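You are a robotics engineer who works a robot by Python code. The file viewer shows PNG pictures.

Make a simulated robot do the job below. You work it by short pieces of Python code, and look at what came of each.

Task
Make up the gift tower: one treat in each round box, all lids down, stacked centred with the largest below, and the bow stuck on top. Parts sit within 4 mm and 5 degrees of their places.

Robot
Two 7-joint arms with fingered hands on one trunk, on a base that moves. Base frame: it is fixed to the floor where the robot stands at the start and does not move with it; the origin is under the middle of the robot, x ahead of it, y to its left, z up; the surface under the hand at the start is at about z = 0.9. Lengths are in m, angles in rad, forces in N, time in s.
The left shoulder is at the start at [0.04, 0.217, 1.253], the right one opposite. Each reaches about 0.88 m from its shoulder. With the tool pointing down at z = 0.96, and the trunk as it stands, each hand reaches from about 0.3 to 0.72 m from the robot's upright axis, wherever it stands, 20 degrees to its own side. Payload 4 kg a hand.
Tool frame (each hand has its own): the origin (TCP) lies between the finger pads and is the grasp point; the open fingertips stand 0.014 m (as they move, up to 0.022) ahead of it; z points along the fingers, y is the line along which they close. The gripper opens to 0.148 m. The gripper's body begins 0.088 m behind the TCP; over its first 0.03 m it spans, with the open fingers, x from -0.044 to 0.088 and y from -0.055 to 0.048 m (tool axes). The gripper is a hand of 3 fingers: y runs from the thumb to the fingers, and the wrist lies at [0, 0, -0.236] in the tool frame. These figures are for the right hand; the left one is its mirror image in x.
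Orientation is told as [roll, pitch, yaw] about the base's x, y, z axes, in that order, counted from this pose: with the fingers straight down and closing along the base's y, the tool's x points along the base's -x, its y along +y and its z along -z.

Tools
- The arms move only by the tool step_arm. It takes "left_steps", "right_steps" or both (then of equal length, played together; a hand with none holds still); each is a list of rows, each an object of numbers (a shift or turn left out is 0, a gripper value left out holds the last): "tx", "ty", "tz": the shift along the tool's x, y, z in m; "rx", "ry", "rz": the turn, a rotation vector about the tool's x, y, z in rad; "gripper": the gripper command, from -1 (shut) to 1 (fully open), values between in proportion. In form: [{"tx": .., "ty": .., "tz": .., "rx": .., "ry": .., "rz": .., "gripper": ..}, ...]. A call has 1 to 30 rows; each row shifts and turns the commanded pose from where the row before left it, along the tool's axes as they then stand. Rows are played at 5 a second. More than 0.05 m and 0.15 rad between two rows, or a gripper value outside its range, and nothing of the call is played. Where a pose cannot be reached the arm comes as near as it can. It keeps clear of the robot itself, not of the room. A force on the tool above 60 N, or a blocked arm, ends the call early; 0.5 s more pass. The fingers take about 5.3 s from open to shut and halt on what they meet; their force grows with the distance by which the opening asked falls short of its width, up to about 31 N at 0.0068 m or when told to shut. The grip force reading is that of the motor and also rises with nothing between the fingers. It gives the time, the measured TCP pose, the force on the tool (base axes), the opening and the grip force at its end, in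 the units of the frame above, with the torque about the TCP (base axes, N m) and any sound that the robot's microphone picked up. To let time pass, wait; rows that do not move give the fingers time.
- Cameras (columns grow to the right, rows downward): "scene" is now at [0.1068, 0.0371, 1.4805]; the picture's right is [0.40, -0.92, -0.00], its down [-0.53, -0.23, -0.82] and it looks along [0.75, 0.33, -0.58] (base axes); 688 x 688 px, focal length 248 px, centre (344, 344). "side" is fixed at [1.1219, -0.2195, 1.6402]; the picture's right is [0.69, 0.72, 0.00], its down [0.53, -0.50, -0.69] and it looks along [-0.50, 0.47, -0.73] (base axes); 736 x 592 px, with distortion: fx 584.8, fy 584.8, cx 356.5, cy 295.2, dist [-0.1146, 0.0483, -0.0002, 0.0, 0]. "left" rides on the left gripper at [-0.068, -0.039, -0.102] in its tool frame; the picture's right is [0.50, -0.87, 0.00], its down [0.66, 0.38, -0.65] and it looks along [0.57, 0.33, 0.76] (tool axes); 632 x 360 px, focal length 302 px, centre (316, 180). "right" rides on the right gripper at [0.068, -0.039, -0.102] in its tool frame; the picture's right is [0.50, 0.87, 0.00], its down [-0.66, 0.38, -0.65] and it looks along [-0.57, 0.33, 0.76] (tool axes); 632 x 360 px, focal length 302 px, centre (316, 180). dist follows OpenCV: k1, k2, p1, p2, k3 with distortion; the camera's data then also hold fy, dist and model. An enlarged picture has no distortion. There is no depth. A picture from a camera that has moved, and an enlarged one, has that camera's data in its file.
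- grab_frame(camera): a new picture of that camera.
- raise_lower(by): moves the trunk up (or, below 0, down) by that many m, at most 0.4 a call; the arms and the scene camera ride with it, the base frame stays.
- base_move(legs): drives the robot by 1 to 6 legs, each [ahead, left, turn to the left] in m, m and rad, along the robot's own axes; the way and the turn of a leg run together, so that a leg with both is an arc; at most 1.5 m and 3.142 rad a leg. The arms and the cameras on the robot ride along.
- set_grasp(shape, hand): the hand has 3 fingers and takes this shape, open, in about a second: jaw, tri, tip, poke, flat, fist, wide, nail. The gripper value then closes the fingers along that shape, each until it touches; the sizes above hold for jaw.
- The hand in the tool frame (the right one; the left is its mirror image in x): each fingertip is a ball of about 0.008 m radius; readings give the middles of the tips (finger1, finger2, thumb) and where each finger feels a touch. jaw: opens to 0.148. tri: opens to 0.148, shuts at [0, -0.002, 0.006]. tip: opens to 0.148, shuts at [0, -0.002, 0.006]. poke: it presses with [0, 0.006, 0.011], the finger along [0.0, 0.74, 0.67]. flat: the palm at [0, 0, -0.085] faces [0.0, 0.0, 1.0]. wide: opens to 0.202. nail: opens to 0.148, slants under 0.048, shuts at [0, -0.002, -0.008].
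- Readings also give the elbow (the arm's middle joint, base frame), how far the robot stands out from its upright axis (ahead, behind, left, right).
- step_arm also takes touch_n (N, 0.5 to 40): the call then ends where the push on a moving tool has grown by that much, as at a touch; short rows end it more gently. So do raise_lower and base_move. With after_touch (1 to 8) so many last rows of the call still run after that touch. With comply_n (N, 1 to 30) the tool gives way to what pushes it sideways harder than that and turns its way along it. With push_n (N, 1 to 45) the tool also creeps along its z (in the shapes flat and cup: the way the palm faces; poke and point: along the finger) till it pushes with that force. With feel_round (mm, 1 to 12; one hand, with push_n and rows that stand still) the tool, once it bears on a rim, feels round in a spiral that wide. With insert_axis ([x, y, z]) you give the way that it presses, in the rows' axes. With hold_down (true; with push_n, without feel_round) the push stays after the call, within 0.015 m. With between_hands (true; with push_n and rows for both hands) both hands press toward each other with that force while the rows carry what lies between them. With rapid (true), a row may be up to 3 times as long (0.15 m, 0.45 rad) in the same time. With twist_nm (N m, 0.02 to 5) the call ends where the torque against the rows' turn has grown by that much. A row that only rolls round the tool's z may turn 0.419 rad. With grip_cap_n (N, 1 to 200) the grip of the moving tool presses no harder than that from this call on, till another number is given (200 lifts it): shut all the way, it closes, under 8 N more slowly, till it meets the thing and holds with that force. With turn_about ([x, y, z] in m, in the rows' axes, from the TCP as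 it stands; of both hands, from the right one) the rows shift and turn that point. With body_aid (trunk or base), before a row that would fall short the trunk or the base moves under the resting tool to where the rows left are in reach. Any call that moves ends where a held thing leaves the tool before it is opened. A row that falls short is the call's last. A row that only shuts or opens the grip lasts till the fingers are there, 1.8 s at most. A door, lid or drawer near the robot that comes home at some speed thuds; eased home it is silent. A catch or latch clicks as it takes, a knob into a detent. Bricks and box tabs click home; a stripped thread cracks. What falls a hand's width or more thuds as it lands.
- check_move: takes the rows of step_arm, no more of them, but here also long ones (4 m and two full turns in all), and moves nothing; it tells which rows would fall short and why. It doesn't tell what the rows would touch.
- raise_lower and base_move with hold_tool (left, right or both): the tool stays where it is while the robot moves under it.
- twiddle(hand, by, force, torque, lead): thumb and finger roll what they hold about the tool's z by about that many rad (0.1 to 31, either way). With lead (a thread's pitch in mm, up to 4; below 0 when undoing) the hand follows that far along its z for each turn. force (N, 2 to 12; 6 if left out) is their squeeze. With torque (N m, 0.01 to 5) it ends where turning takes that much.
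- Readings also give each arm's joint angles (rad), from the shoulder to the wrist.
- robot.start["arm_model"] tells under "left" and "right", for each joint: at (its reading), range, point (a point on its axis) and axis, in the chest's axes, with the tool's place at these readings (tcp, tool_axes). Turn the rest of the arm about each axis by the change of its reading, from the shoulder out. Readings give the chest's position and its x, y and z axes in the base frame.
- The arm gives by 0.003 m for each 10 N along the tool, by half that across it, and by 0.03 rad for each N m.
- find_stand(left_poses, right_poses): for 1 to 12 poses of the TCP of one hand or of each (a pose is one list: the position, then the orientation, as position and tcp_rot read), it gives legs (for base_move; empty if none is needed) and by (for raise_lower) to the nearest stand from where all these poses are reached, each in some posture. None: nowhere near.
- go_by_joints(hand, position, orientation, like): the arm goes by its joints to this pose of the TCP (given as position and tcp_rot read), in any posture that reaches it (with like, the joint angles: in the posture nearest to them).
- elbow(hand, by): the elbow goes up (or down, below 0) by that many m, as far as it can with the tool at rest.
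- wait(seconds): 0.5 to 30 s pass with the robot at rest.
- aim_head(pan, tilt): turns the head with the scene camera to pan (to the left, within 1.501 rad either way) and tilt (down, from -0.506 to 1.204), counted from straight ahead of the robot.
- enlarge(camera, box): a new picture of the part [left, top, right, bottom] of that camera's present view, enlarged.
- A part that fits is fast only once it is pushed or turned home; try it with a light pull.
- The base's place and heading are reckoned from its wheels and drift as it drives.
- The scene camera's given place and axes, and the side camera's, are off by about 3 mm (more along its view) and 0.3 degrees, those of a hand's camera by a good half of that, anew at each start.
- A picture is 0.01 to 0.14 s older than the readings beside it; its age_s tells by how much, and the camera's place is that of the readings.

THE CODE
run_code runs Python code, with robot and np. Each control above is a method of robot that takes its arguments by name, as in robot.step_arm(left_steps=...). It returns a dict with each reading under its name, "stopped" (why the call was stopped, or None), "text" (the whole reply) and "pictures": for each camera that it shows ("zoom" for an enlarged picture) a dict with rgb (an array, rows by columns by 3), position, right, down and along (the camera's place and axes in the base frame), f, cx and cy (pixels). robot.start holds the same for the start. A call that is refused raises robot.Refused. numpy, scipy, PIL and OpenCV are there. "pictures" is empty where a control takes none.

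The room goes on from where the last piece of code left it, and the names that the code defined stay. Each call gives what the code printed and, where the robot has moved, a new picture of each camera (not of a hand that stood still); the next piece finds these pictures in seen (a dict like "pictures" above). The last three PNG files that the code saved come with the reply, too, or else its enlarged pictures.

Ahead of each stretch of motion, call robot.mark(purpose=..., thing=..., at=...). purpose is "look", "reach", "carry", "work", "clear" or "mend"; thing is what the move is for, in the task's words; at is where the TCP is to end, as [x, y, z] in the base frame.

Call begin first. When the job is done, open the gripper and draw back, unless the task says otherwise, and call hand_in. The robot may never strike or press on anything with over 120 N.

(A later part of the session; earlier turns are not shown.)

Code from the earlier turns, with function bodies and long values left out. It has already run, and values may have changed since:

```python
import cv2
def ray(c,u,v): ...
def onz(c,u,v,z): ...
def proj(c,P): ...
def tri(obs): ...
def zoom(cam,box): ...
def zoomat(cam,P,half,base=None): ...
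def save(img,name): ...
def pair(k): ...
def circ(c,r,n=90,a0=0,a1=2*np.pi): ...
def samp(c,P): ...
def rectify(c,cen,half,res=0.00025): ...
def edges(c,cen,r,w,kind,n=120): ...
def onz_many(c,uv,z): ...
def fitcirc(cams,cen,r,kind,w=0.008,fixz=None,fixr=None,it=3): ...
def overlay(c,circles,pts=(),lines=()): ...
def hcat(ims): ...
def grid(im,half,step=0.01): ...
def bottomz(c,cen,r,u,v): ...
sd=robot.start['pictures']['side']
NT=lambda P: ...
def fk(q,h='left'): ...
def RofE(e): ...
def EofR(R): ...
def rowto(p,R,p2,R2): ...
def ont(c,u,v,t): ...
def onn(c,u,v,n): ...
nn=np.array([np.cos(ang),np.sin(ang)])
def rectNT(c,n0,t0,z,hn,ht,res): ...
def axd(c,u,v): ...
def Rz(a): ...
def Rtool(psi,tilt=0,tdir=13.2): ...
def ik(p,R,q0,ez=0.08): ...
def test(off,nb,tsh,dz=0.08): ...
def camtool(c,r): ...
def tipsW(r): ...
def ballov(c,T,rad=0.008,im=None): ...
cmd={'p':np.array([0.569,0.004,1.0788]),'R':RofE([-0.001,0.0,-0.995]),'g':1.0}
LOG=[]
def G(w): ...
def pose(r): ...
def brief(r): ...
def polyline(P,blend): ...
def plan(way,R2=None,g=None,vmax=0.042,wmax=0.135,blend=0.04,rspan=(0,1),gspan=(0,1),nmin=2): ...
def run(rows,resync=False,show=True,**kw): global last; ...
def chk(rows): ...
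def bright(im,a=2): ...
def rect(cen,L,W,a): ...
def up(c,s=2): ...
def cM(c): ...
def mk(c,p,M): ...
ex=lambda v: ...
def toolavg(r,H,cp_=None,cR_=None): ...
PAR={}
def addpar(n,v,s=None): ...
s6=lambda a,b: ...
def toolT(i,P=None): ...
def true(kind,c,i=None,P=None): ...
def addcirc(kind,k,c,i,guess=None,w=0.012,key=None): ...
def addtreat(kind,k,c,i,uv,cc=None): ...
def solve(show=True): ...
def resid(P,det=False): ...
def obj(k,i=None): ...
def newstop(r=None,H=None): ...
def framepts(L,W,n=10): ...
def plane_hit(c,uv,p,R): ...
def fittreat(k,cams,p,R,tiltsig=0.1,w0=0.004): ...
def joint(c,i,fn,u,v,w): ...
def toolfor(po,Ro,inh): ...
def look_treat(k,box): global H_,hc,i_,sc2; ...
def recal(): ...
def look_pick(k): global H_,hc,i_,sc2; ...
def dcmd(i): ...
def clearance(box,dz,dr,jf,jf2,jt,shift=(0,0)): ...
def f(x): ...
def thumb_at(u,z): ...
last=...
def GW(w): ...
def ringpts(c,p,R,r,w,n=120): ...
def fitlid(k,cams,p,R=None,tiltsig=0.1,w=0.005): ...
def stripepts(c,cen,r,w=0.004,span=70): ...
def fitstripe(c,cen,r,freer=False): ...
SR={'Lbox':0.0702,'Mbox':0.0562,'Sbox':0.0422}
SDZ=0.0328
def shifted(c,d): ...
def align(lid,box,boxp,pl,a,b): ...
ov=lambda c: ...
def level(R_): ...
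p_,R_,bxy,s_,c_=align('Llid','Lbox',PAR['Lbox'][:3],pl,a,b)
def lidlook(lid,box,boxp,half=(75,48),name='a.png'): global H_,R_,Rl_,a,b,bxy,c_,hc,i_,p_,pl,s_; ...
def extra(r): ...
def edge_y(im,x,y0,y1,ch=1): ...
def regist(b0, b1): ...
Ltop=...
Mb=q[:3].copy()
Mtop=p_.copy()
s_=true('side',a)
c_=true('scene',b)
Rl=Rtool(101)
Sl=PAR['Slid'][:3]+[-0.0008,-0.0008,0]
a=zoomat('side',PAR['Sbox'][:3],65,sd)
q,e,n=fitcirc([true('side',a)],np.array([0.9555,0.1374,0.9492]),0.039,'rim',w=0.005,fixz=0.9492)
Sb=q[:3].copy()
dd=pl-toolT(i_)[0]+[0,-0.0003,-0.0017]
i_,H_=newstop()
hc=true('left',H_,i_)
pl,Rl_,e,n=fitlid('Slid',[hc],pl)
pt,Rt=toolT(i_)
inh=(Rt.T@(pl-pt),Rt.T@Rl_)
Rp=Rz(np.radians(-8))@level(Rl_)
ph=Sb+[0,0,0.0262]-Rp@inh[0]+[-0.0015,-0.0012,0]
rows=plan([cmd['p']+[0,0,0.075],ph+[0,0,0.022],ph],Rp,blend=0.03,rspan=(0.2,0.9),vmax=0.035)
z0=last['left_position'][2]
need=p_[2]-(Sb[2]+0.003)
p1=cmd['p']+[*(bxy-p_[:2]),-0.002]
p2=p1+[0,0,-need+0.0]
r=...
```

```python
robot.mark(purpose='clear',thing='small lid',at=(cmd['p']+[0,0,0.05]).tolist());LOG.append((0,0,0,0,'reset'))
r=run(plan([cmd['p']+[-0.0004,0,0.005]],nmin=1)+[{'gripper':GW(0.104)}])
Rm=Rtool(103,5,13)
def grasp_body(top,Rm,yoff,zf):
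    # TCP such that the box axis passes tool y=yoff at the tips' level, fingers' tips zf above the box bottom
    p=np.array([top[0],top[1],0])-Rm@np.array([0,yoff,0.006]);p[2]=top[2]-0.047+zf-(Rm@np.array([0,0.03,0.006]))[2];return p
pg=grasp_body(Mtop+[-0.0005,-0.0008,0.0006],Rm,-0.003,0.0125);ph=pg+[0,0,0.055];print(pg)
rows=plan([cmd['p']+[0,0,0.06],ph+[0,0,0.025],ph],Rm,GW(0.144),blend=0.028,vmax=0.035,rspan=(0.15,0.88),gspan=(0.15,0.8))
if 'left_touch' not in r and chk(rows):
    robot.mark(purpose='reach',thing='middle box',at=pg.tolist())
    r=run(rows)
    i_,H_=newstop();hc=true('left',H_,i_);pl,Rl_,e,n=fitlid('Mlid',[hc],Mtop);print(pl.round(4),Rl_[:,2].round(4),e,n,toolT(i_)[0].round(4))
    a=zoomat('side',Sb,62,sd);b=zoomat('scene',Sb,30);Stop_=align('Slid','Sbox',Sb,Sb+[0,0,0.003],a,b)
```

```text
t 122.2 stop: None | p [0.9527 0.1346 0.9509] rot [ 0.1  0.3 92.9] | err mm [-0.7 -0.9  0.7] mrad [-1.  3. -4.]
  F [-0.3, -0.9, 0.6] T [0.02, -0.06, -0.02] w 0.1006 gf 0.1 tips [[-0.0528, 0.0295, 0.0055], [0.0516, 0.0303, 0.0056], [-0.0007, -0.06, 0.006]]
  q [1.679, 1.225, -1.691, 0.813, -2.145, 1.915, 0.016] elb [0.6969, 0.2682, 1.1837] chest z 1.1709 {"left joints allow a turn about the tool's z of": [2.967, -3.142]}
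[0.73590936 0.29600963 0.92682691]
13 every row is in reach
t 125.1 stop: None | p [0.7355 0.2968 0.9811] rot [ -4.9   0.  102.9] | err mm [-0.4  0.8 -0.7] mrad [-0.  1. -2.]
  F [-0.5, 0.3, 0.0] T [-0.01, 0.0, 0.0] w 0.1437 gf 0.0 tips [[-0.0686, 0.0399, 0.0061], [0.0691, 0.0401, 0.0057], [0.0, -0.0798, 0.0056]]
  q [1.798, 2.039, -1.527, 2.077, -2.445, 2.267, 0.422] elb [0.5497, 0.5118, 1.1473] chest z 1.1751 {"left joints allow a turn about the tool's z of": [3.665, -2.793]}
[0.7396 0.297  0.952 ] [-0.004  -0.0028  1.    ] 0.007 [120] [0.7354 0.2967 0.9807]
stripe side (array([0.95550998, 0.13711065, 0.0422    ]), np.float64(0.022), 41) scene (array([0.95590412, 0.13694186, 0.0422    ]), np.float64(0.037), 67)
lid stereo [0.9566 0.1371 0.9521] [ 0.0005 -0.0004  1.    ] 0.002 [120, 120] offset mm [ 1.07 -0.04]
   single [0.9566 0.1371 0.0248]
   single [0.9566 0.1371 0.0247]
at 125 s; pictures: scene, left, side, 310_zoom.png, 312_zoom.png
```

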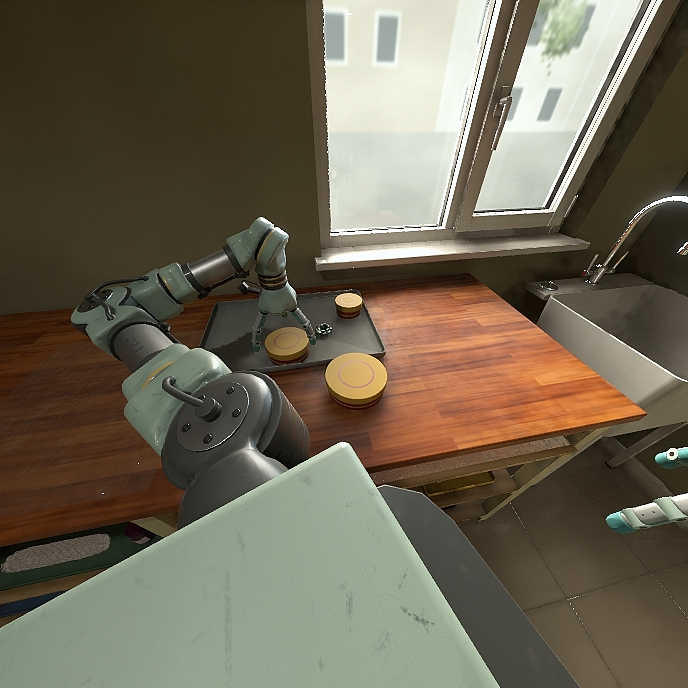

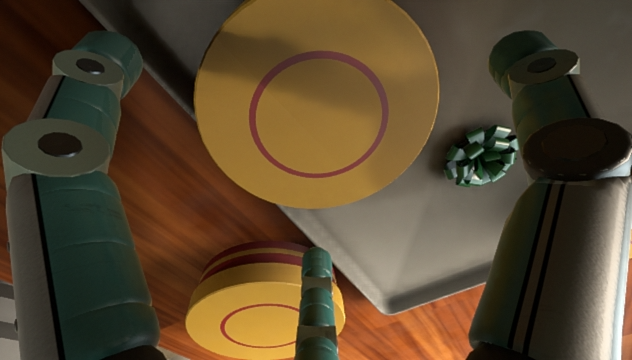

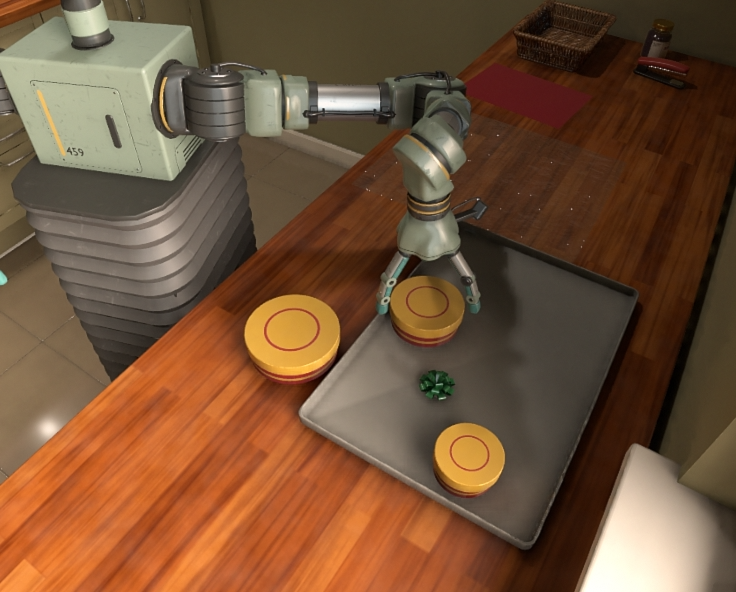

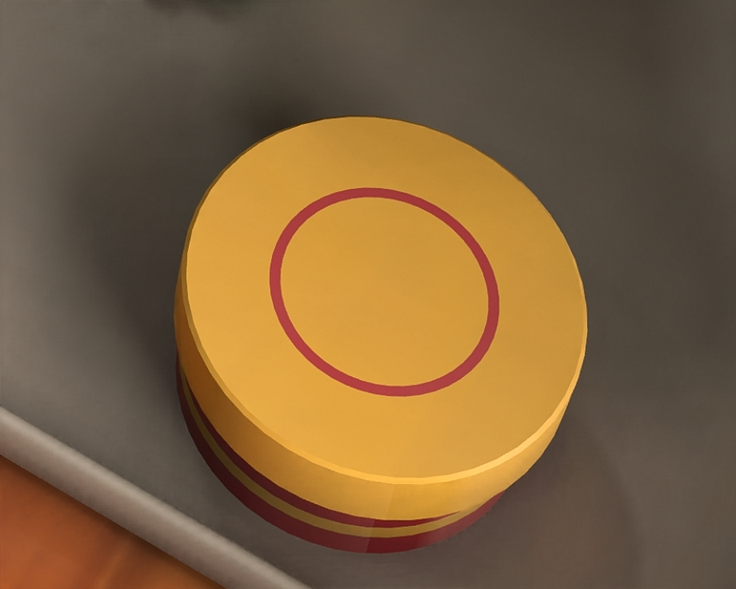

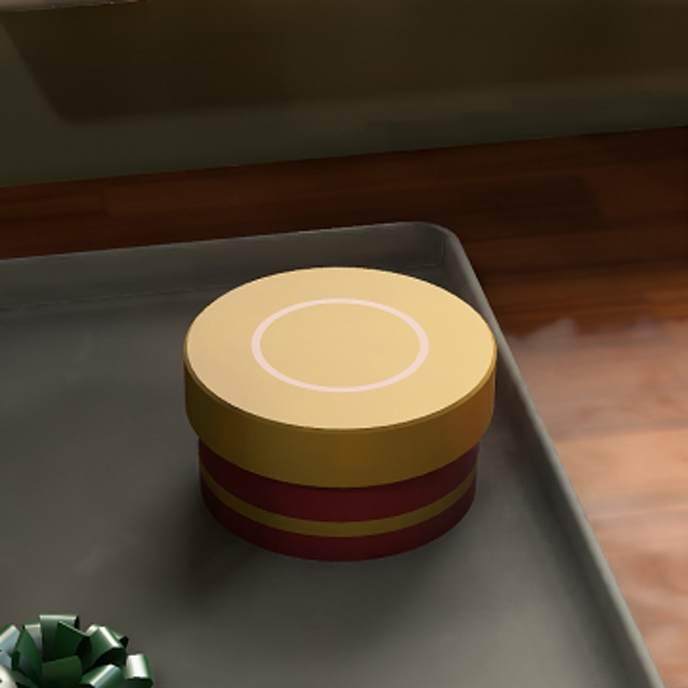

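```python
pg=grasp_body(pl+[-0.0003,0,0],Rm,-0.003,0.012)+dcmd(i_)+[0,0,-0.001]
r=run(plan([pg],vmax=0.014),touch_n=3)
assert r['left_position'][2]<0.930
r=run([{'gripper':-1}],grip_cap_n=15)
lidlook('Mlid','Mbox',Mb,(65,42)) if False else None
i_,H_=newstop();hc=true('left',H_,i_);pl,Rl_,e,n=fitlid('Mlid',[hc],pl);pt,Rt=toolT(i_);inh=(Rt.T@(pl-pt),Rt.T@Rl_)
lidlook('Mlid','Mbox',Mb,(68,45))
def touches(r):
    for t,tip in zip(r.get('left_touch',[None]*3),r['left_fingertips']):
        Y=(pt+Rt@np.array(tip)-pl)@Rl_
        if t is None:print('none');continue
        X=(pt+Rt@np.array(t)-pl)@Rl_;print('touch r',np.hypot(*X[:2]).round(4),'under top',(-X[2]).round(4),'| tip r',np.hypot(*Y[:2]).round(4),(-Y[2]).round(4))
touches(r)
```

```text
t 128.1 stop: None | p [0.7345 0.2954 0.9255] rot [ -4.8   0.1 103. ] | err mm [-1.8 -0.1 -0.2] mrad [-3.  4.  0.]
  F [-0.2, -0.5, -0.1] T [0.0, -0.01, 0.0] w 0.1437 gf 0.1 tips [[-0.0686, 0.0399, 0.0061], [0.0691, 0.0401, 0.0057], [0.0, -0.0798, 0.0056]]
  q [1.876, 2.068, -1.749, 2.084, -2.442, 2.086, 0.524] elb [0.543, 0.5105, 1.1237] chest z 1.1709 {"left joints allow a turn about the tool's z of": [3.84, -2.793]}
t 131.4 stop: None | p [0.7346 0.2953 0.9257] rot [ -4.6   0.1 102.9] | err mm [-1.7 -0.2 -0. ] mrad [-3.  7. -2.]
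  F [0.2, -0.5, 1.3] T [-0.06, 0.16, -0.03] w 0.1071 gf 15.0 tips [[-0.0511, 0.0305, 0.006], [0.0513, 0.0308, 0.0057], [0.0, -0.0648, 0.0063]]
  q [1.876, 2.066, -1.747, 2.079, -2.438, 2.086, 0.52] elb [0.5415, 0.512, 1.1227] chest z 1.1709 {'left_mean force': [0.4, 0.01, 0.44], 'left_touch': [[-0.048, 0.028, 0.0028], [0.047, 0.0282, 0.0039], [-0.0002, -0.0604, -0.0189]], 'right_mean force': [0.13, -0.01, 0.01], "left joints allow a turn about the tool's z of": [3.84, -2.793]}
hand [0.7338 0.2955 0.9539] [-0.0132 -0.0039  0.9999] 0.007 [119] inh [-0.     -0.001  -0.0289]
stripe side (array([0.73612509, 0.29681311, 0.0562    ]), np.float64(0.072), 52) scene (array([0.7390657 , 0.29687803, 0.0562    ]), np.float64(0.037), 33)
lid stereo [0.734  0.2966 0.9514] [-0.0157 -0.0055  0.9999] 0.158 [103, 95] offset mm [-2.17 -0.16]
   single [0.7339 0.2969 0.033 ]
   single [0.7339 0.2963 0.0333]
touch r 0.0549 under top 0.0337 | tip r 0.0587 0.0371
touch r 0.0543 under top 0.0345 | tip r 0.0592 0.0365
touch r 0.0599 under top 0.0059 | tip r 0.066 0.0308
at 131 s; pictures: scene, left, side, a.png
```

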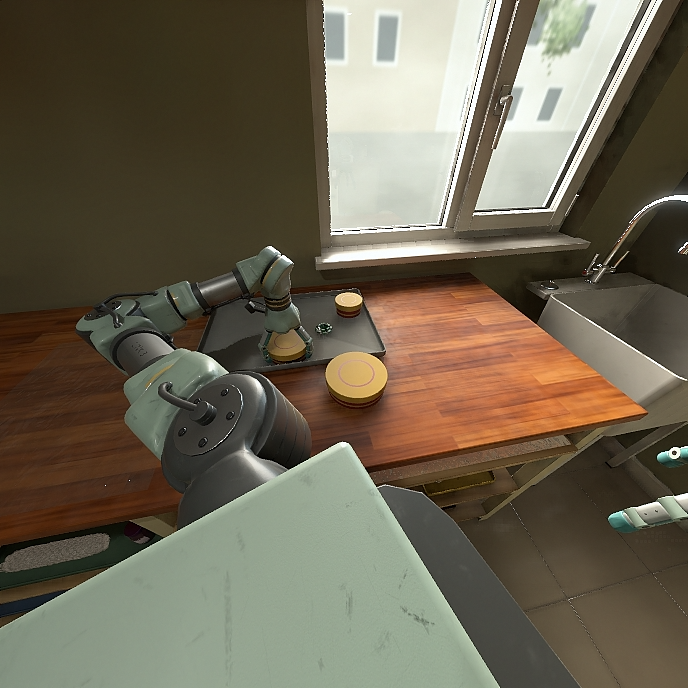

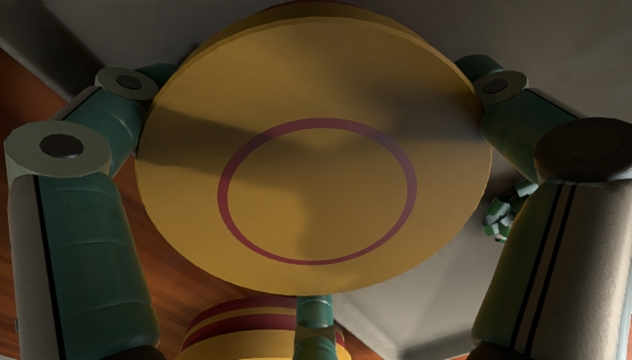

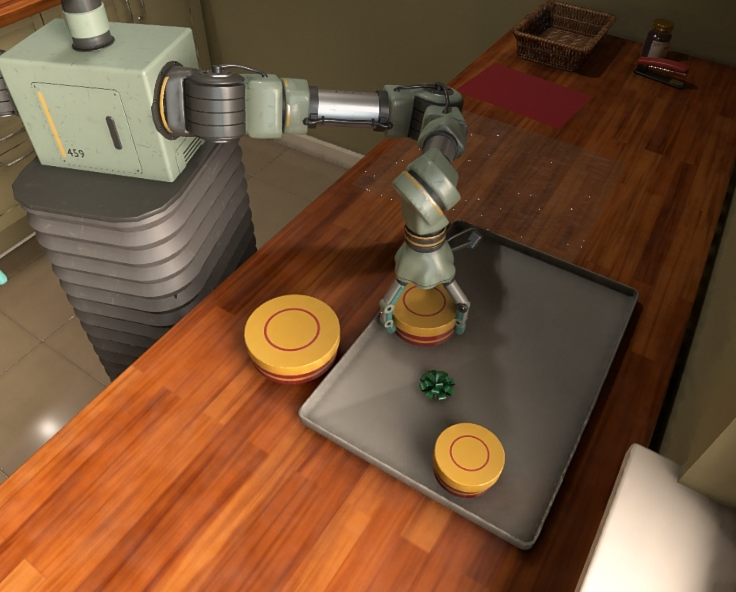

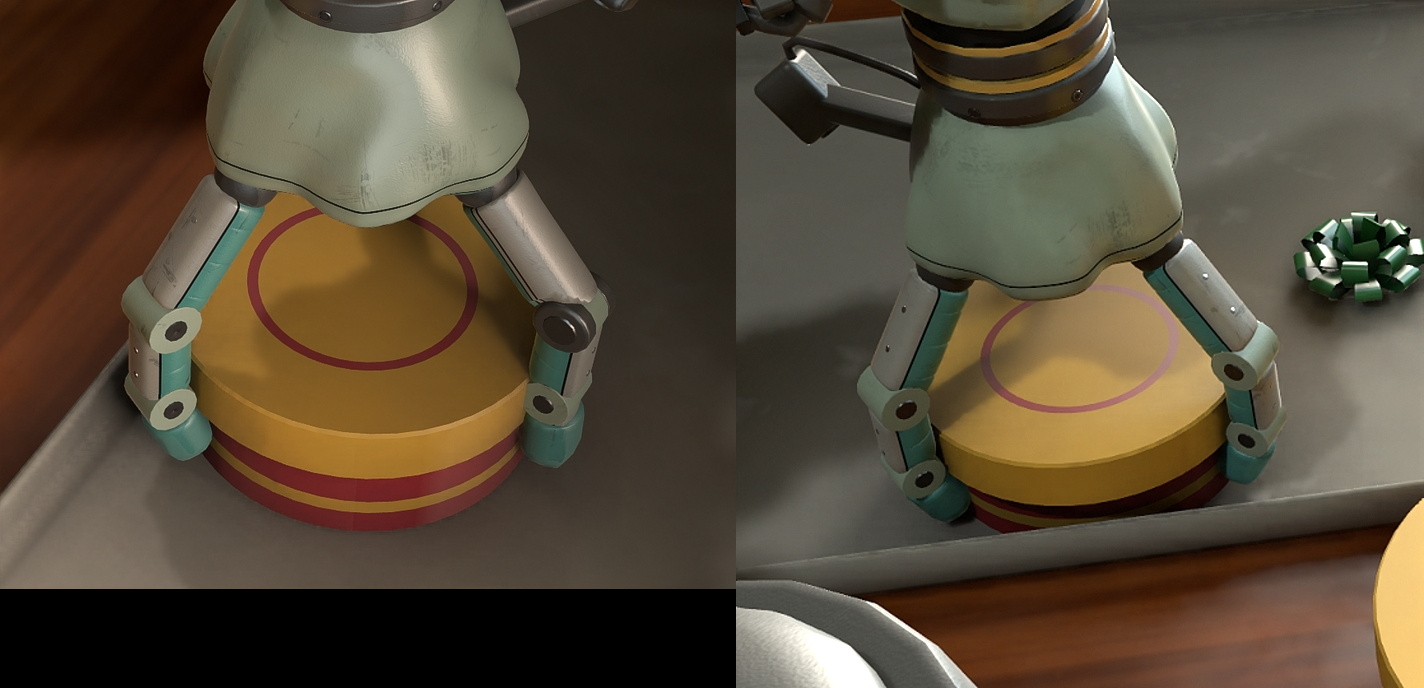

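```python
Lt=Ltop[0].copy();Lc=(Lt[:2]+Ltop[2])/2;print(Lt,Lc)
Rp=Rz(np.radians(-13))@level(Rl_);ph=np.array([*Lc,Lt[2]+0.047+0.009])-Rp@inh[0]+[-0.0008,-0.0005,0.0005]
rows=plan([cmd['p']+np.r_[0.005*nn,0.085],ph+[0,0,0.025],ph],Rp,blend=0.03,rspan=(0.15,0.9),vmax=0.028)
if chk(rows):
    robot.mark(purpose='carry',thing='middle box',at=(ph-[0,0,0.009]).tolist())
    r=run(rows)
def towerlook(lid,box):
    global i_,H_,hc,pl,Rl_,a,b,p_,R_,bxy,s_,c_,pt,Rt,bot
    i_,H_=newstop();hc=true('left',H_,i_);pt,Rt=toolT(i_)
    pl,Rl_,e,n=fitlid(lid,[hc],pt+Rt@inh[0]);print('hand',pl.round(4),Rl_[:,2].round(4),e,n,'inh',(Rt.T@(pl-pt)).round(4))
    mid=np.array([*Lc,(pl[2]+0.9)/2]);a=zoomat('side',mid,88,sd);b=zoomat('scene',mid,56)
    save(hcat([a['rgb'],bright(b['rgb'],1.3)]),'a.png')
    p_,R_,bxy,s_,c_=align(lid,'Lbox',PAR['Lbox'][:3],pl,a,b)
    sc_=p_-R_[:,2]*(SDZ+0.003)
    for c in (s_,c_):
        try:print('  own stripe',fitstripe(c,sc_,SR[box]))
        except Exception as e:print('  no stripe')
    bot=p_-R_[:,2]*0.047;print('bottom',bot.round(4))
towerlook('Mlid','Mbox');touches(last)
```

```text
[0.63157758 0.10603998 0.94843903] [0.63145669 0.1057965 ]
15 every row is in reach
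t 135.0 stop: None | p [0.6308 0.106  0.9742] rot [-4.3 -0.1 90.1] | err mm [-1.   0.7 -1.9] mrad [ 2. -2.  1.]
  F [-0.6, -0.6, -2.3] T [0.02, 0.01, -0.03] w 0.1065 gf 15.1 tips [[-0.0516, 0.0346, 0.0058], [0.0509, 0.0331, 0.0058], [0.0003, -0.063, 0.006]]
  q [1.789, 1.557, -1.621, 2.423, -2.234, 2.098, 1.147] elb [0.6608, 0.3809, 1.1771] chest z 1.1725 {'left_touch': [[-0.0481, 0.0314, 0.003], [0.0475, 0.0309, 0.0029], [-0.0006, -0.0583, -0.0179]], "left joints allow a turn about the tool's z of": [4.014, -1.745]}
hand [0.6279 0.1055 1.003 ] [-0.0054 -0.0028  1.    ] 0.002 [120] inh [ 0.0001  0.0009 -0.029 ]
stripe side (array([0.63137074, 0.10555589, 0.0702    ]), np.float64(0.036), 53) scene (array([0.63143267, 0.10523605, 0.0702    ]), np.float64(0.035), 41)
lid stereo [0.6291 0.1064 1.0027] [-0.0049 -0.0031  1.    ] 0.052 [63, 98] offset mm [-2.22  0.83]
   single [0.6291 0.1062 0.0329]
   single [0.6291 0.1064 0.0331]
  own stripe (array([0.63077736, 0.10638535, 0.0562    ]), np.float64(0.038), 37)
  own stripe (array([0.62972895, 0.10598199, 0.0562    ]), np.float64(0.0), 0)
bottom [0.6294 0.1065 0.9557]
touch r 0.0557 under top 0.0342 | tip r 0.0602 0.0373
touch r 0.055 under top 0.0338 | tip r 0.0589 0.0368
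touch r 0.0599 under top 0.007 | tip r 0.0662 0.0305
at 135 s; pictures: scene, left, side, a.png
```

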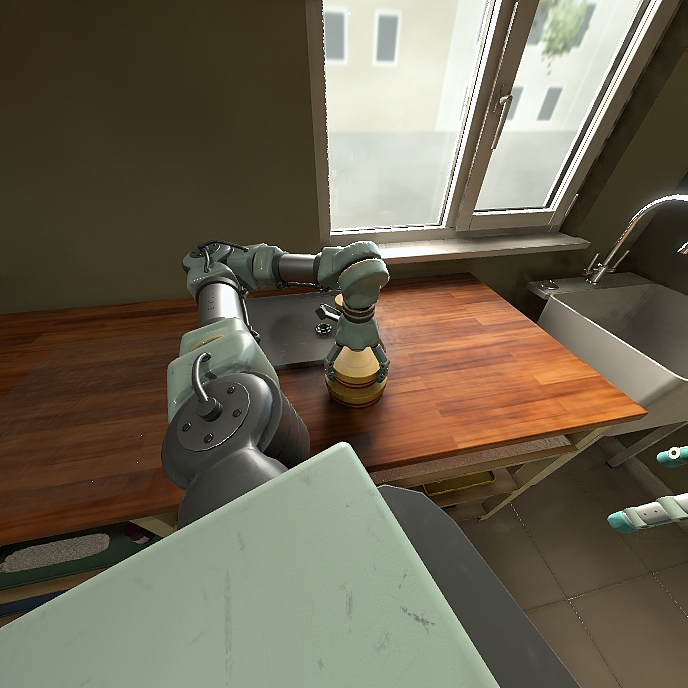

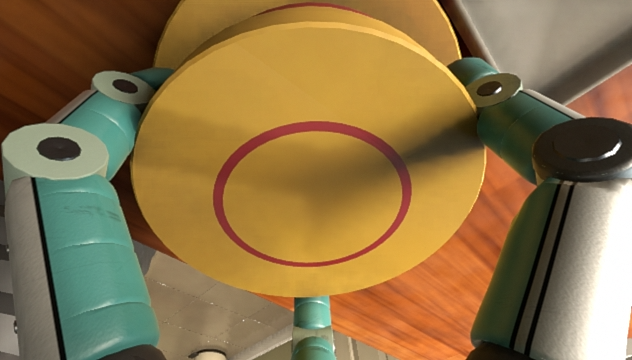

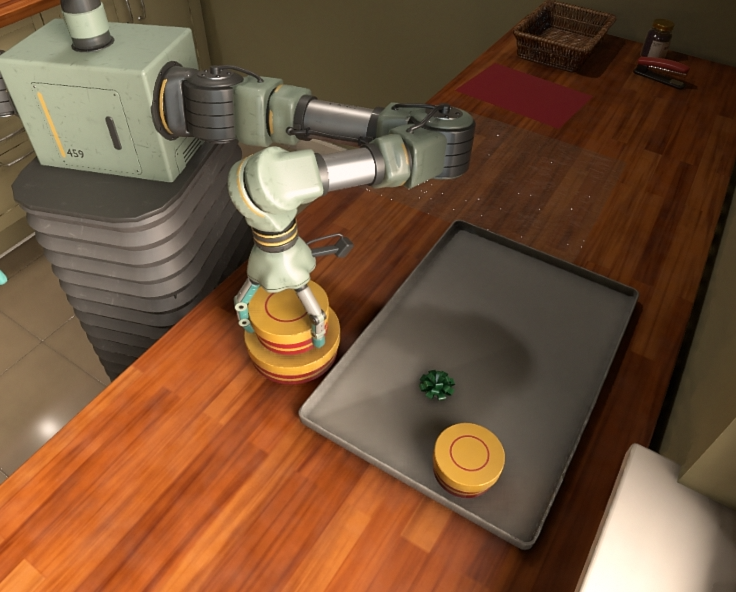

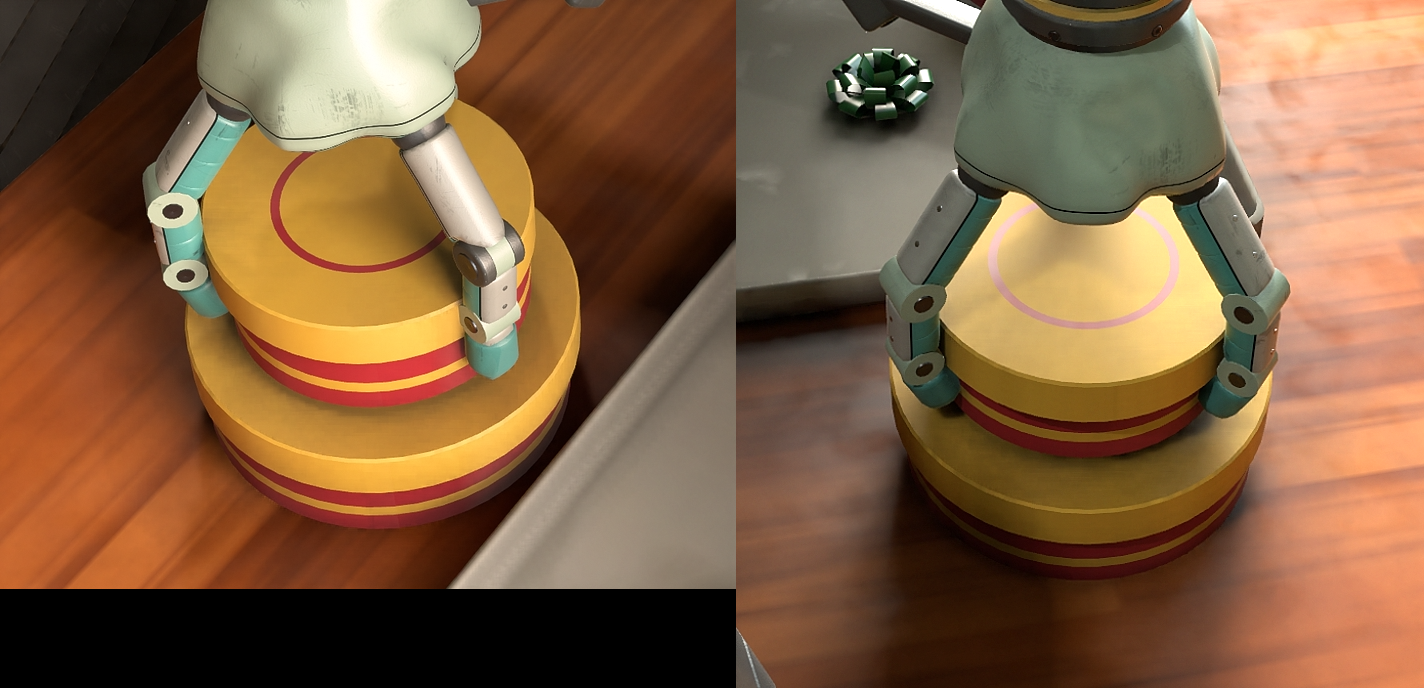

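```python
z0=last['left_position'][2]
p1=cmd['p']+[0.0012,-0.0005,-0.004];p2=p1+[0,0,-0.0062]
r=run(plan([p1,p2],vmax=0.003,blend=0.002),touch_n=5);print(z0-r['left_position'][2])
towerlook('Mlid','Mbox')
if p_[2]<0.9962:
    robot.mark(purpose='clear',thing='middle box',at=(cmd['p']+[0,0,0.06]).tolist())
    r=run([{'gripper':GW(0.143)}]);towerlook('Mlid','Mbox')
```

```text
t 137.0 stop: stopped in row 6 (left hand): the force on the tool changed by as much as was asked; the commanded pose now lies on the row's line, as far along as the tool got | p [0.6315 0.1053 0.9683] rot [-4.2  0.  90.1] | err mm [-1.5  0.5  2.4] mrad [1. 0. 1.]
  F [0.1, 0.2, 0.9] T [-0.04, 0.07, 0.02] w 0.1066 gf 14.8 tips [[-0.0516, 0.0346, 0.0058], [0.0499, 0.0339, 0.0064], [0.0003, -0.063, 0.006]]
  q [1.766, 1.56, -1.63, 2.419, -2.239, 2.065, 1.157] elb [0.6618, 0.3815, 1.1748] chest z 1.1725 {'left_touch': [[-0.0465, 0.0315, 0.0032], [0.0473, 0.0308, 0.0032], [0.0, -0.0584, -0.0186]], "left joints allow a turn about the tool's z of": [4.014, -1.745], 'stopped in row 6 (left hand)': "the force on the tool changed by as much as was asked; the commanded pose now lies on the row's line, as far along as the tool got"}
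0.005899999999999905
hand [0.6292 0.1054 0.9965] [ 0.0005 -0.002   1.    ] 0.007 [120] inh [ 0.0001  0.0009 -0.029 ]
stripe side (array([0.63133239, 0.10569946, 0.0702    ]), np.float64(0.037), 53) scene (array([0.63138302, 0.10555316, 0.0702    ]), np.float64(0.034), 43)
lid stereo [0.6307 0.1057 0.9955] [ 0.0016 -0.0009  1.    ] 0.048 [62, 97] offset mm [-0.63 -0.01]
   single [0.6307 0.1057 0.033 ]
   single [0.6307 0.1057 0.033 ]
  own stripe (array([0.63262706, 0.10646805, 0.0562    ]), np.float64(0.039), 37)
  own stripe (array([0.63240153, 0.10551098, 0.0562    ]), np.float64(0.083), 30)
bottom [0.6306 0.1057 0.9485]
t 138.3 stop: None | p [0.6316 0.1051 0.9666] rot [-4.3  0.  90.1] | err mm [ 0.1 -0.2 -1.7] mrad [ 1. -2.  1.]
  F [0.4, -0.2, 0.3] T [0.0, 0.02, -0.04] w 0.1424 gf 0.0 tips [[-0.0685, 0.0401, 0.006], [0.0688, 0.0401, 0.0052], [0.0, -0.0802, 0.0062]]
  q [1.765, 1.557, -1.632, 2.423, -2.241, 2.065, 1.162] elb [0.663, 0.3802, 1.1763] chest z 1.1725 {'left_mean force': [0.43, 0.0, 0.5], 'right_mean force': [0.06, 0.02, -0.33], "left joints allow a turn about the tool's z of": [4.014, -1.745]}
hand [0.6293 0.1059 0.9952] [-0.0001 -0.001   1.    ] 0.007 [120] inh [-0.0003  0.0003 -0.0296]
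stripe side (array([0.63123979, 0.10568901, 0.0702    ]), np.float64(0.035), 53) scene (array([0.63134125, 0.10543306, 0.0702    ]), np.float64(0.033), 41)
lid stereo [0.6306 0.1059 0.9955] [ 0.0004 -0.0016  1.    ] 0.049 [61, 96] offset mm [-0.68  0.17]
   single [0.6306 0.1058 0.033 ]
   single [0.6306 0.1059 0.033 ]
  own stripe (array([0.6320951 , 0.10569236, 0.0562    ]), np.float64(0.034), 43)
  own stripe (array([0.63217177, 0.1057613 , 0.0562    ]), np.float64(0.037), 40)
bottom [0.6305 0.1059 0.9485]
at 138 s; pictures: scene, left, side, a.png
```

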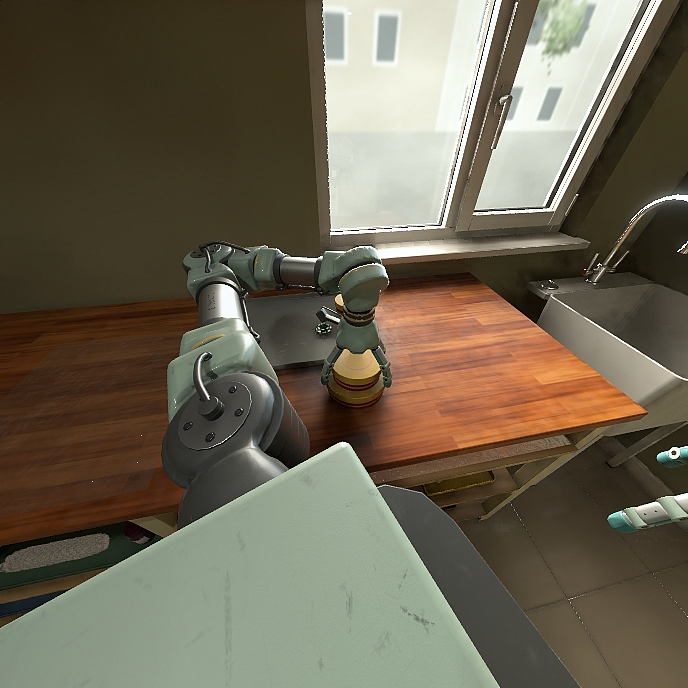

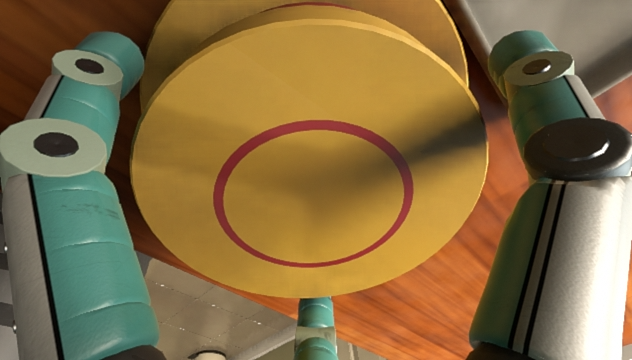

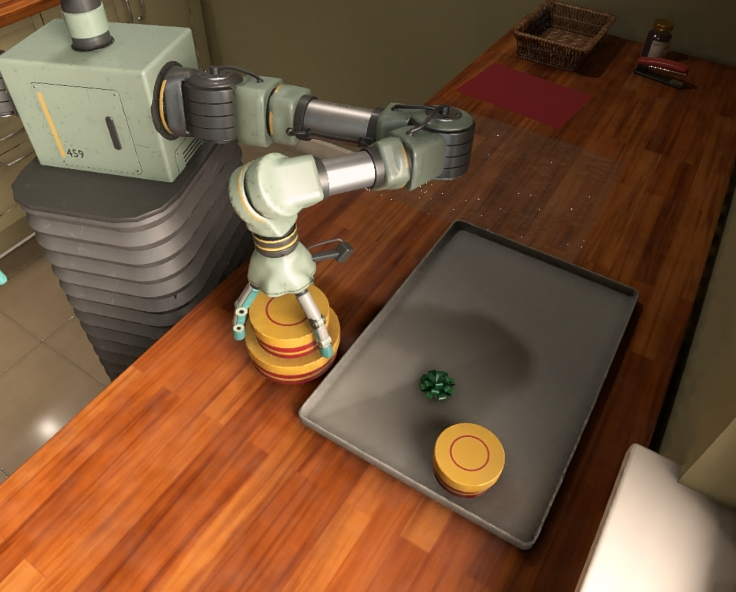

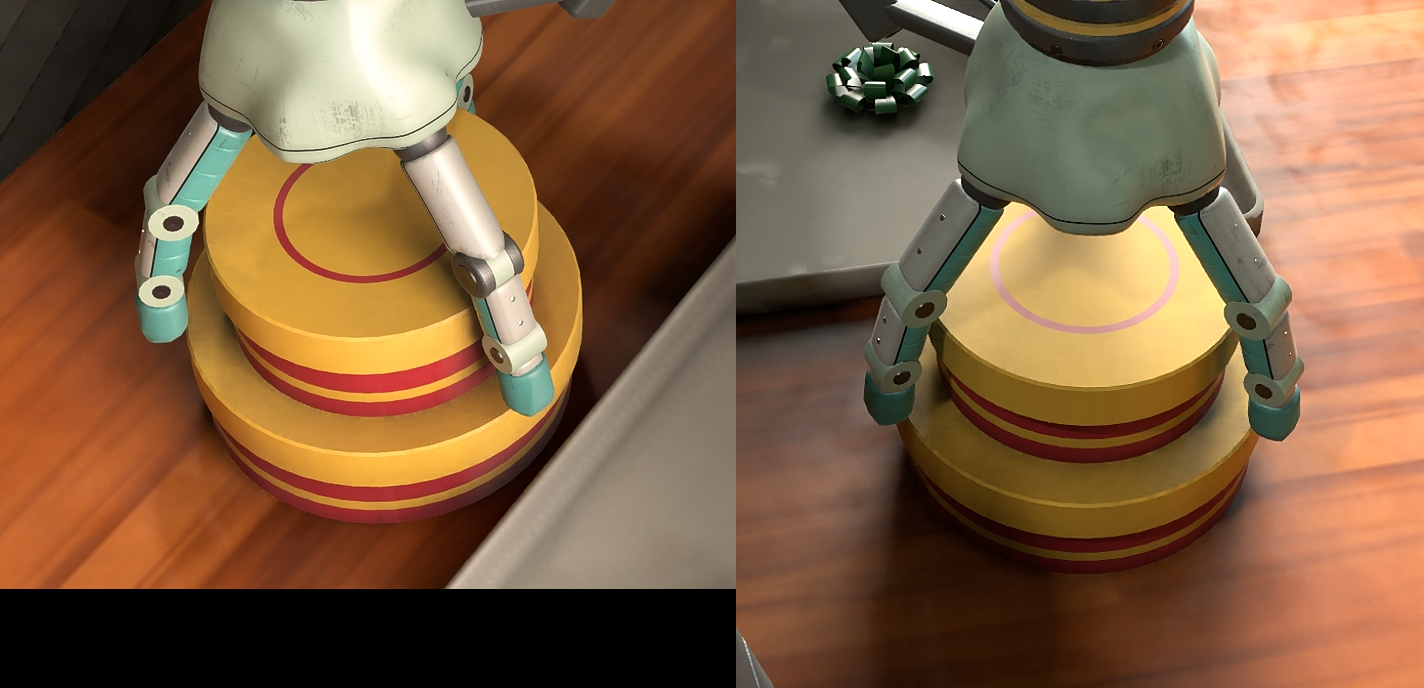

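```python
Mt=p_.copy();cmd['p']=toolT(i_)[0]+[0,0,-0.0003]
Rm=Rtool(78)
pg=grasp_body(np.array([0.9557,0.1371,0.9521])+[-0.0008,-0.0012,0.0005],Rm,-0.001,0.0125);ph=pg+[0,0,0.055];print(pg)
rows=plan([cmd['p']+[0,0,0.095],ph+np.r_[-0.01*nn,0.04],ph],Rm,GW(0.108),blend=0.035,vmax=0.04,rspan=(0.17,0.88),gspan=(0.25,0.8))
if chk(rows):
    robot.mark(purpose='reach',thing='small box',at=pg.tolist())
    r=run(rows)
    i_,H_=newstop();hc=true('left',H_,i_);pl,Rl_,e,n=fitlid('Slid',[hc],Stop_[0]);print(pl.round(4),Rl_[:,2].round(4),e,n,toolT(i_)[0].round(4))
    T=tipsW(r);im=grid(rectify(hc,[pl[0],pl[1],0.920],0.1,0.0004),0.1,0.02)
    for t in T:cv2.circle(im,(int(250-(t[1]-pl[1])/0.0004),int(250-(t[0]-pl[0])/0.0004)),30,(255,255,0),1)
    save(bright(im,1.4),'a.png')
```

```text
[0.95392185 0.13610791 0.9241    ]
14 every row is in reach
t 142.0 stop: None | p [0.9556 0.1353 0.9811] rot [ 0.2  0.2 78.1] | err mm [ 1.7 -0.8  2. ] mrad [-2.  4.  2.]
  F [-0.3, 0.3, -0.8] T [-0.01, 0.02, 0.01] w 0.1077 gf 0.0 tips [[-0.0529, 0.0313, 0.0054], [0.0538, 0.0312, 0.0066], [0.0001, -0.0626, 0.0053]]
  q [1.717, 1.203, -1.62, 0.761, -2.281, 2.047, -0.34] elb [0.703, 0.2584, 1.1935] chest z 1.1716 {"left joints allow a turn about the tool's z of": [2.618, -3.491]}
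[0.9563 0.1355 0.9526] [ 0.0011 -0.0008  1.    ] 0.003 [120] [0.956  0.1346 0.9802]
at 142 s; pictures: scene, left, side, a.png
```

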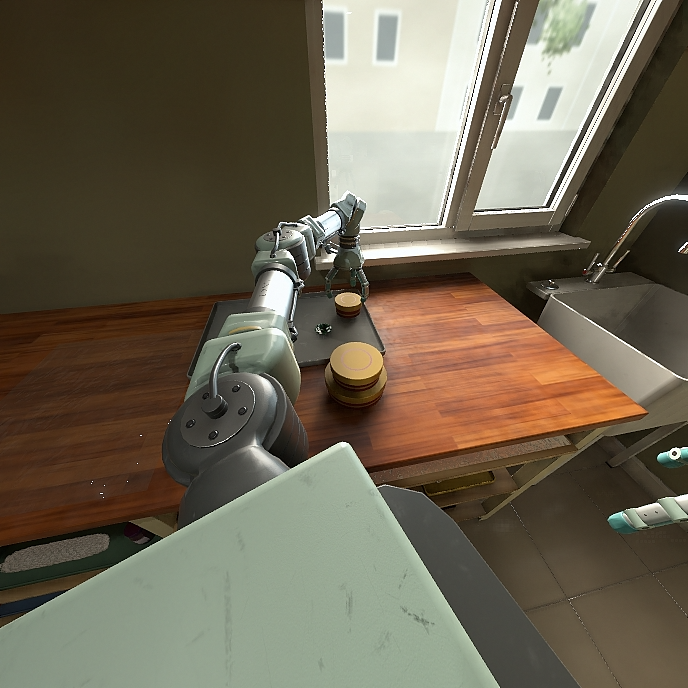

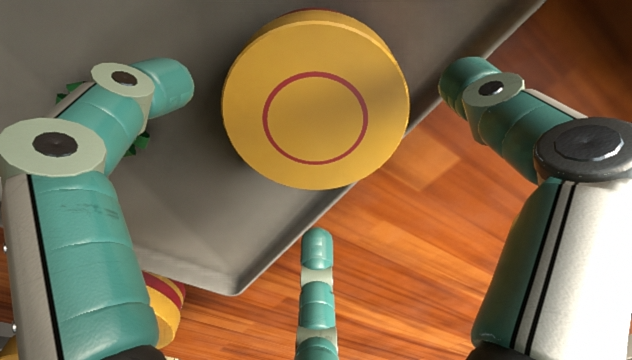

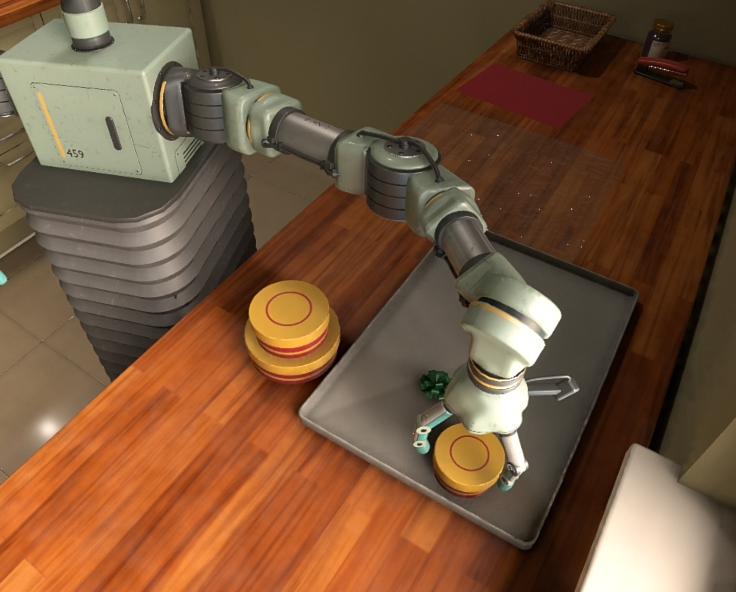

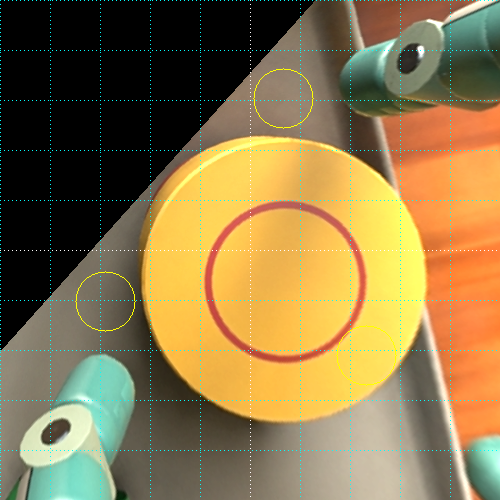

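```python
pg=grasp_body(pl+[-0.001,0,0],Rm,-0.0005,0.012)+dcmd(i_)+[0,0,-0.0007]
r=run(plan([pg],vmax=0.014),touch_n=3)
assert r['left_position'][2]<0.928
r=run([{'gripper':-1}],grip_cap_n=12)
i_,H_=newstop();hc=true('left',H_,i_);pl,Rl_,e,n=fitlid('Slid',[hc],pl);pt,Rt=toolT(i_);inh=(Rt.T@(pl-pt),Rt.T@Rl_);print(pl.round(4),Rl_[:,2].round(4),e,n,inh[0].round(4))
touches(r)
ok=all(t is not None for t in r.get('left_touch',[None])) and min(r['left_touch'][0][2],r['left_touch'][1][2])>-0.002
Rp=Rz(np.radians(0))@level(Rl_);ph=np.array([*Lc,Mt[2]+0.047+0.009])-Rp@inh[0]+[-0.0012,-0.0003,0.0005]
rows=plan([cmd['p']+np.r_[-0.004*nn,0.06],ph+[0.15,0.01,0.03],ph+[0,0,0.028],ph],Rp,blend=0.04,rspan=(0.1,0.9),vmax=0.032)
if ok and chk(rows):
    robot.mark(purpose='carry',thing='small box',at=(ph-[0,0,0.009]).tolist())
    r=run(rows);towerlook('Slid','Sbox');touches(last)
```

```text
t 145.2 stop: None | p [0.9547 0.1372 0.9232] rot [ 0.1  0.2 78.3] | err mm [2.  0.1 1.5] mrad [-4.  2.  5.]
  F [0.3, -0.1, 0.2] T [-0.01, 0.01, -0.05] w 0.1077 gf 0.0 tips [[-0.0529, 0.0313, 0.0054], [0.0538, 0.0312, 0.0066], [0.0001, -0.0626, 0.0053]]
  q [1.538, 1.222, -1.553, 0.798, -2.166, 1.88, -0.236] elb [0.7015, 0.2685, 1.1661] chest z 1.1716 {"left joints allow a turn about the tool's z of": [2.793, -3.316]}
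t 146.9 stop: None | p [0.9549 0.1367 0.9228] rot [ 0.1  0.3 78.2] | err mm [ 2.2 -0.4  1.1] mrad [-5.  2.  3.]
  F [-0.9, 0.3, 1.1] T [0.0, 0.01, -0.01] w 0.0782 gf 12.0 tips [[-0.0398, 0.023, 0.0056], [0.0395, 0.0241, 0.0057], [0.0004, -0.0476, 0.0055]]
  q [1.538, 1.22, -1.553, 0.794, -2.166, 1.88, -0.237] elb [0.6997, 0.2638, 1.1666] chest z 1.1715 {'left_mean force': [0.15, 0.05, 0.11], 'left_touch': [[-0.0358, 0.019, 0.0057], [0.0355, 0.0207, 0.0059], [0.0002, -0.0441, 0.001]], 'right_mean force': [-0.03, 0.14, 0.04], "left joints allow a turn about the tool's z of": [2.793, -3.316]}
[0.9543 0.1359 0.9531] [-0.002   0.0028  1.    ] 0.003 [120] [ 0.001   0.0001 -0.0305]
touch r 0.0414 under top 0.0362 | tip r 0.0468 0.0361
touch r 0.0403 under top 0.0363 | tip r 0.0455 0.036
touch r 0.0441 under top 0.0317 | tip r 0.0476 0.0362
16 every row is in reach
t 150.7 stop: None | p [0.6313 0.1072 1.0237] rot [ 0.2  0.1 77.7] | err mm [0.8 0.7 2.2] mrad [-3.  1. -5.]
  F [-0.2, -1.0, -1.2] T [-0.02, -0.01, -0.01] w 0.0779 gf 12.1 tips [[-0.0398, 0.023, 0.0056], [0.0395, 0.0241, 0.0057], [0.0002, -0.0483, 0.0061]]
  q [1.789, 1.534, -1.431, 2.328, -2.155, 2.295, 0.77] elb [0.6646, 0.3755, 1.188] chest z 1.1721 {'left_touch': [[-0.035, 0.0191, 0.0061], [0.0366, 0.022, 0.0058], [-0.0002, -0.0439, 0.001]], "left joints allow a turn about the tool's z of": [3.665, -2.094]}
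hand [0.6306 0.1062 1.0542] [-0.0023 -0.0001  1.    ] 0.004 [120] inh [ 0.0009  0.0001 -0.0306]
stripe side (array([0.63125714, 0.1056826 , 0.0702    ]), np.float64(0.037), 51) scene (array([0.63131664, 0.10545034, 0.0702    ]), np.float64(0.037), 39)
lid stereo [0.6313 0.1062 1.054 ] [-0.0031 -0.0009  1.    ] 0.049 [69, 120] offset mm [0.09 0.48]
   single [0.6313 0.1061 0.0247]
   single [0.6314 0.1062 0.0248]
  own stripe (array([0.63222189, 0.10555941, 0.0422    ]), np.float64(0.032), 35)
  own stripe (array([0.63337618, 0.10539769, 0.0422    ]), np.float64(0.039), 46)
bottom [0.6315 0.1062 1.007 ]
touch r 0.0406 under top 0.0366 | tip r 0.0467 0.0361
touch r 0.042 under top 0.0362 | tip r 0.0456 0.0361
touch r 0.0439 under top 0.0317 | tip r 0.0483 0.0368
at 151 s; pictures: scene, left, side, a.png
```

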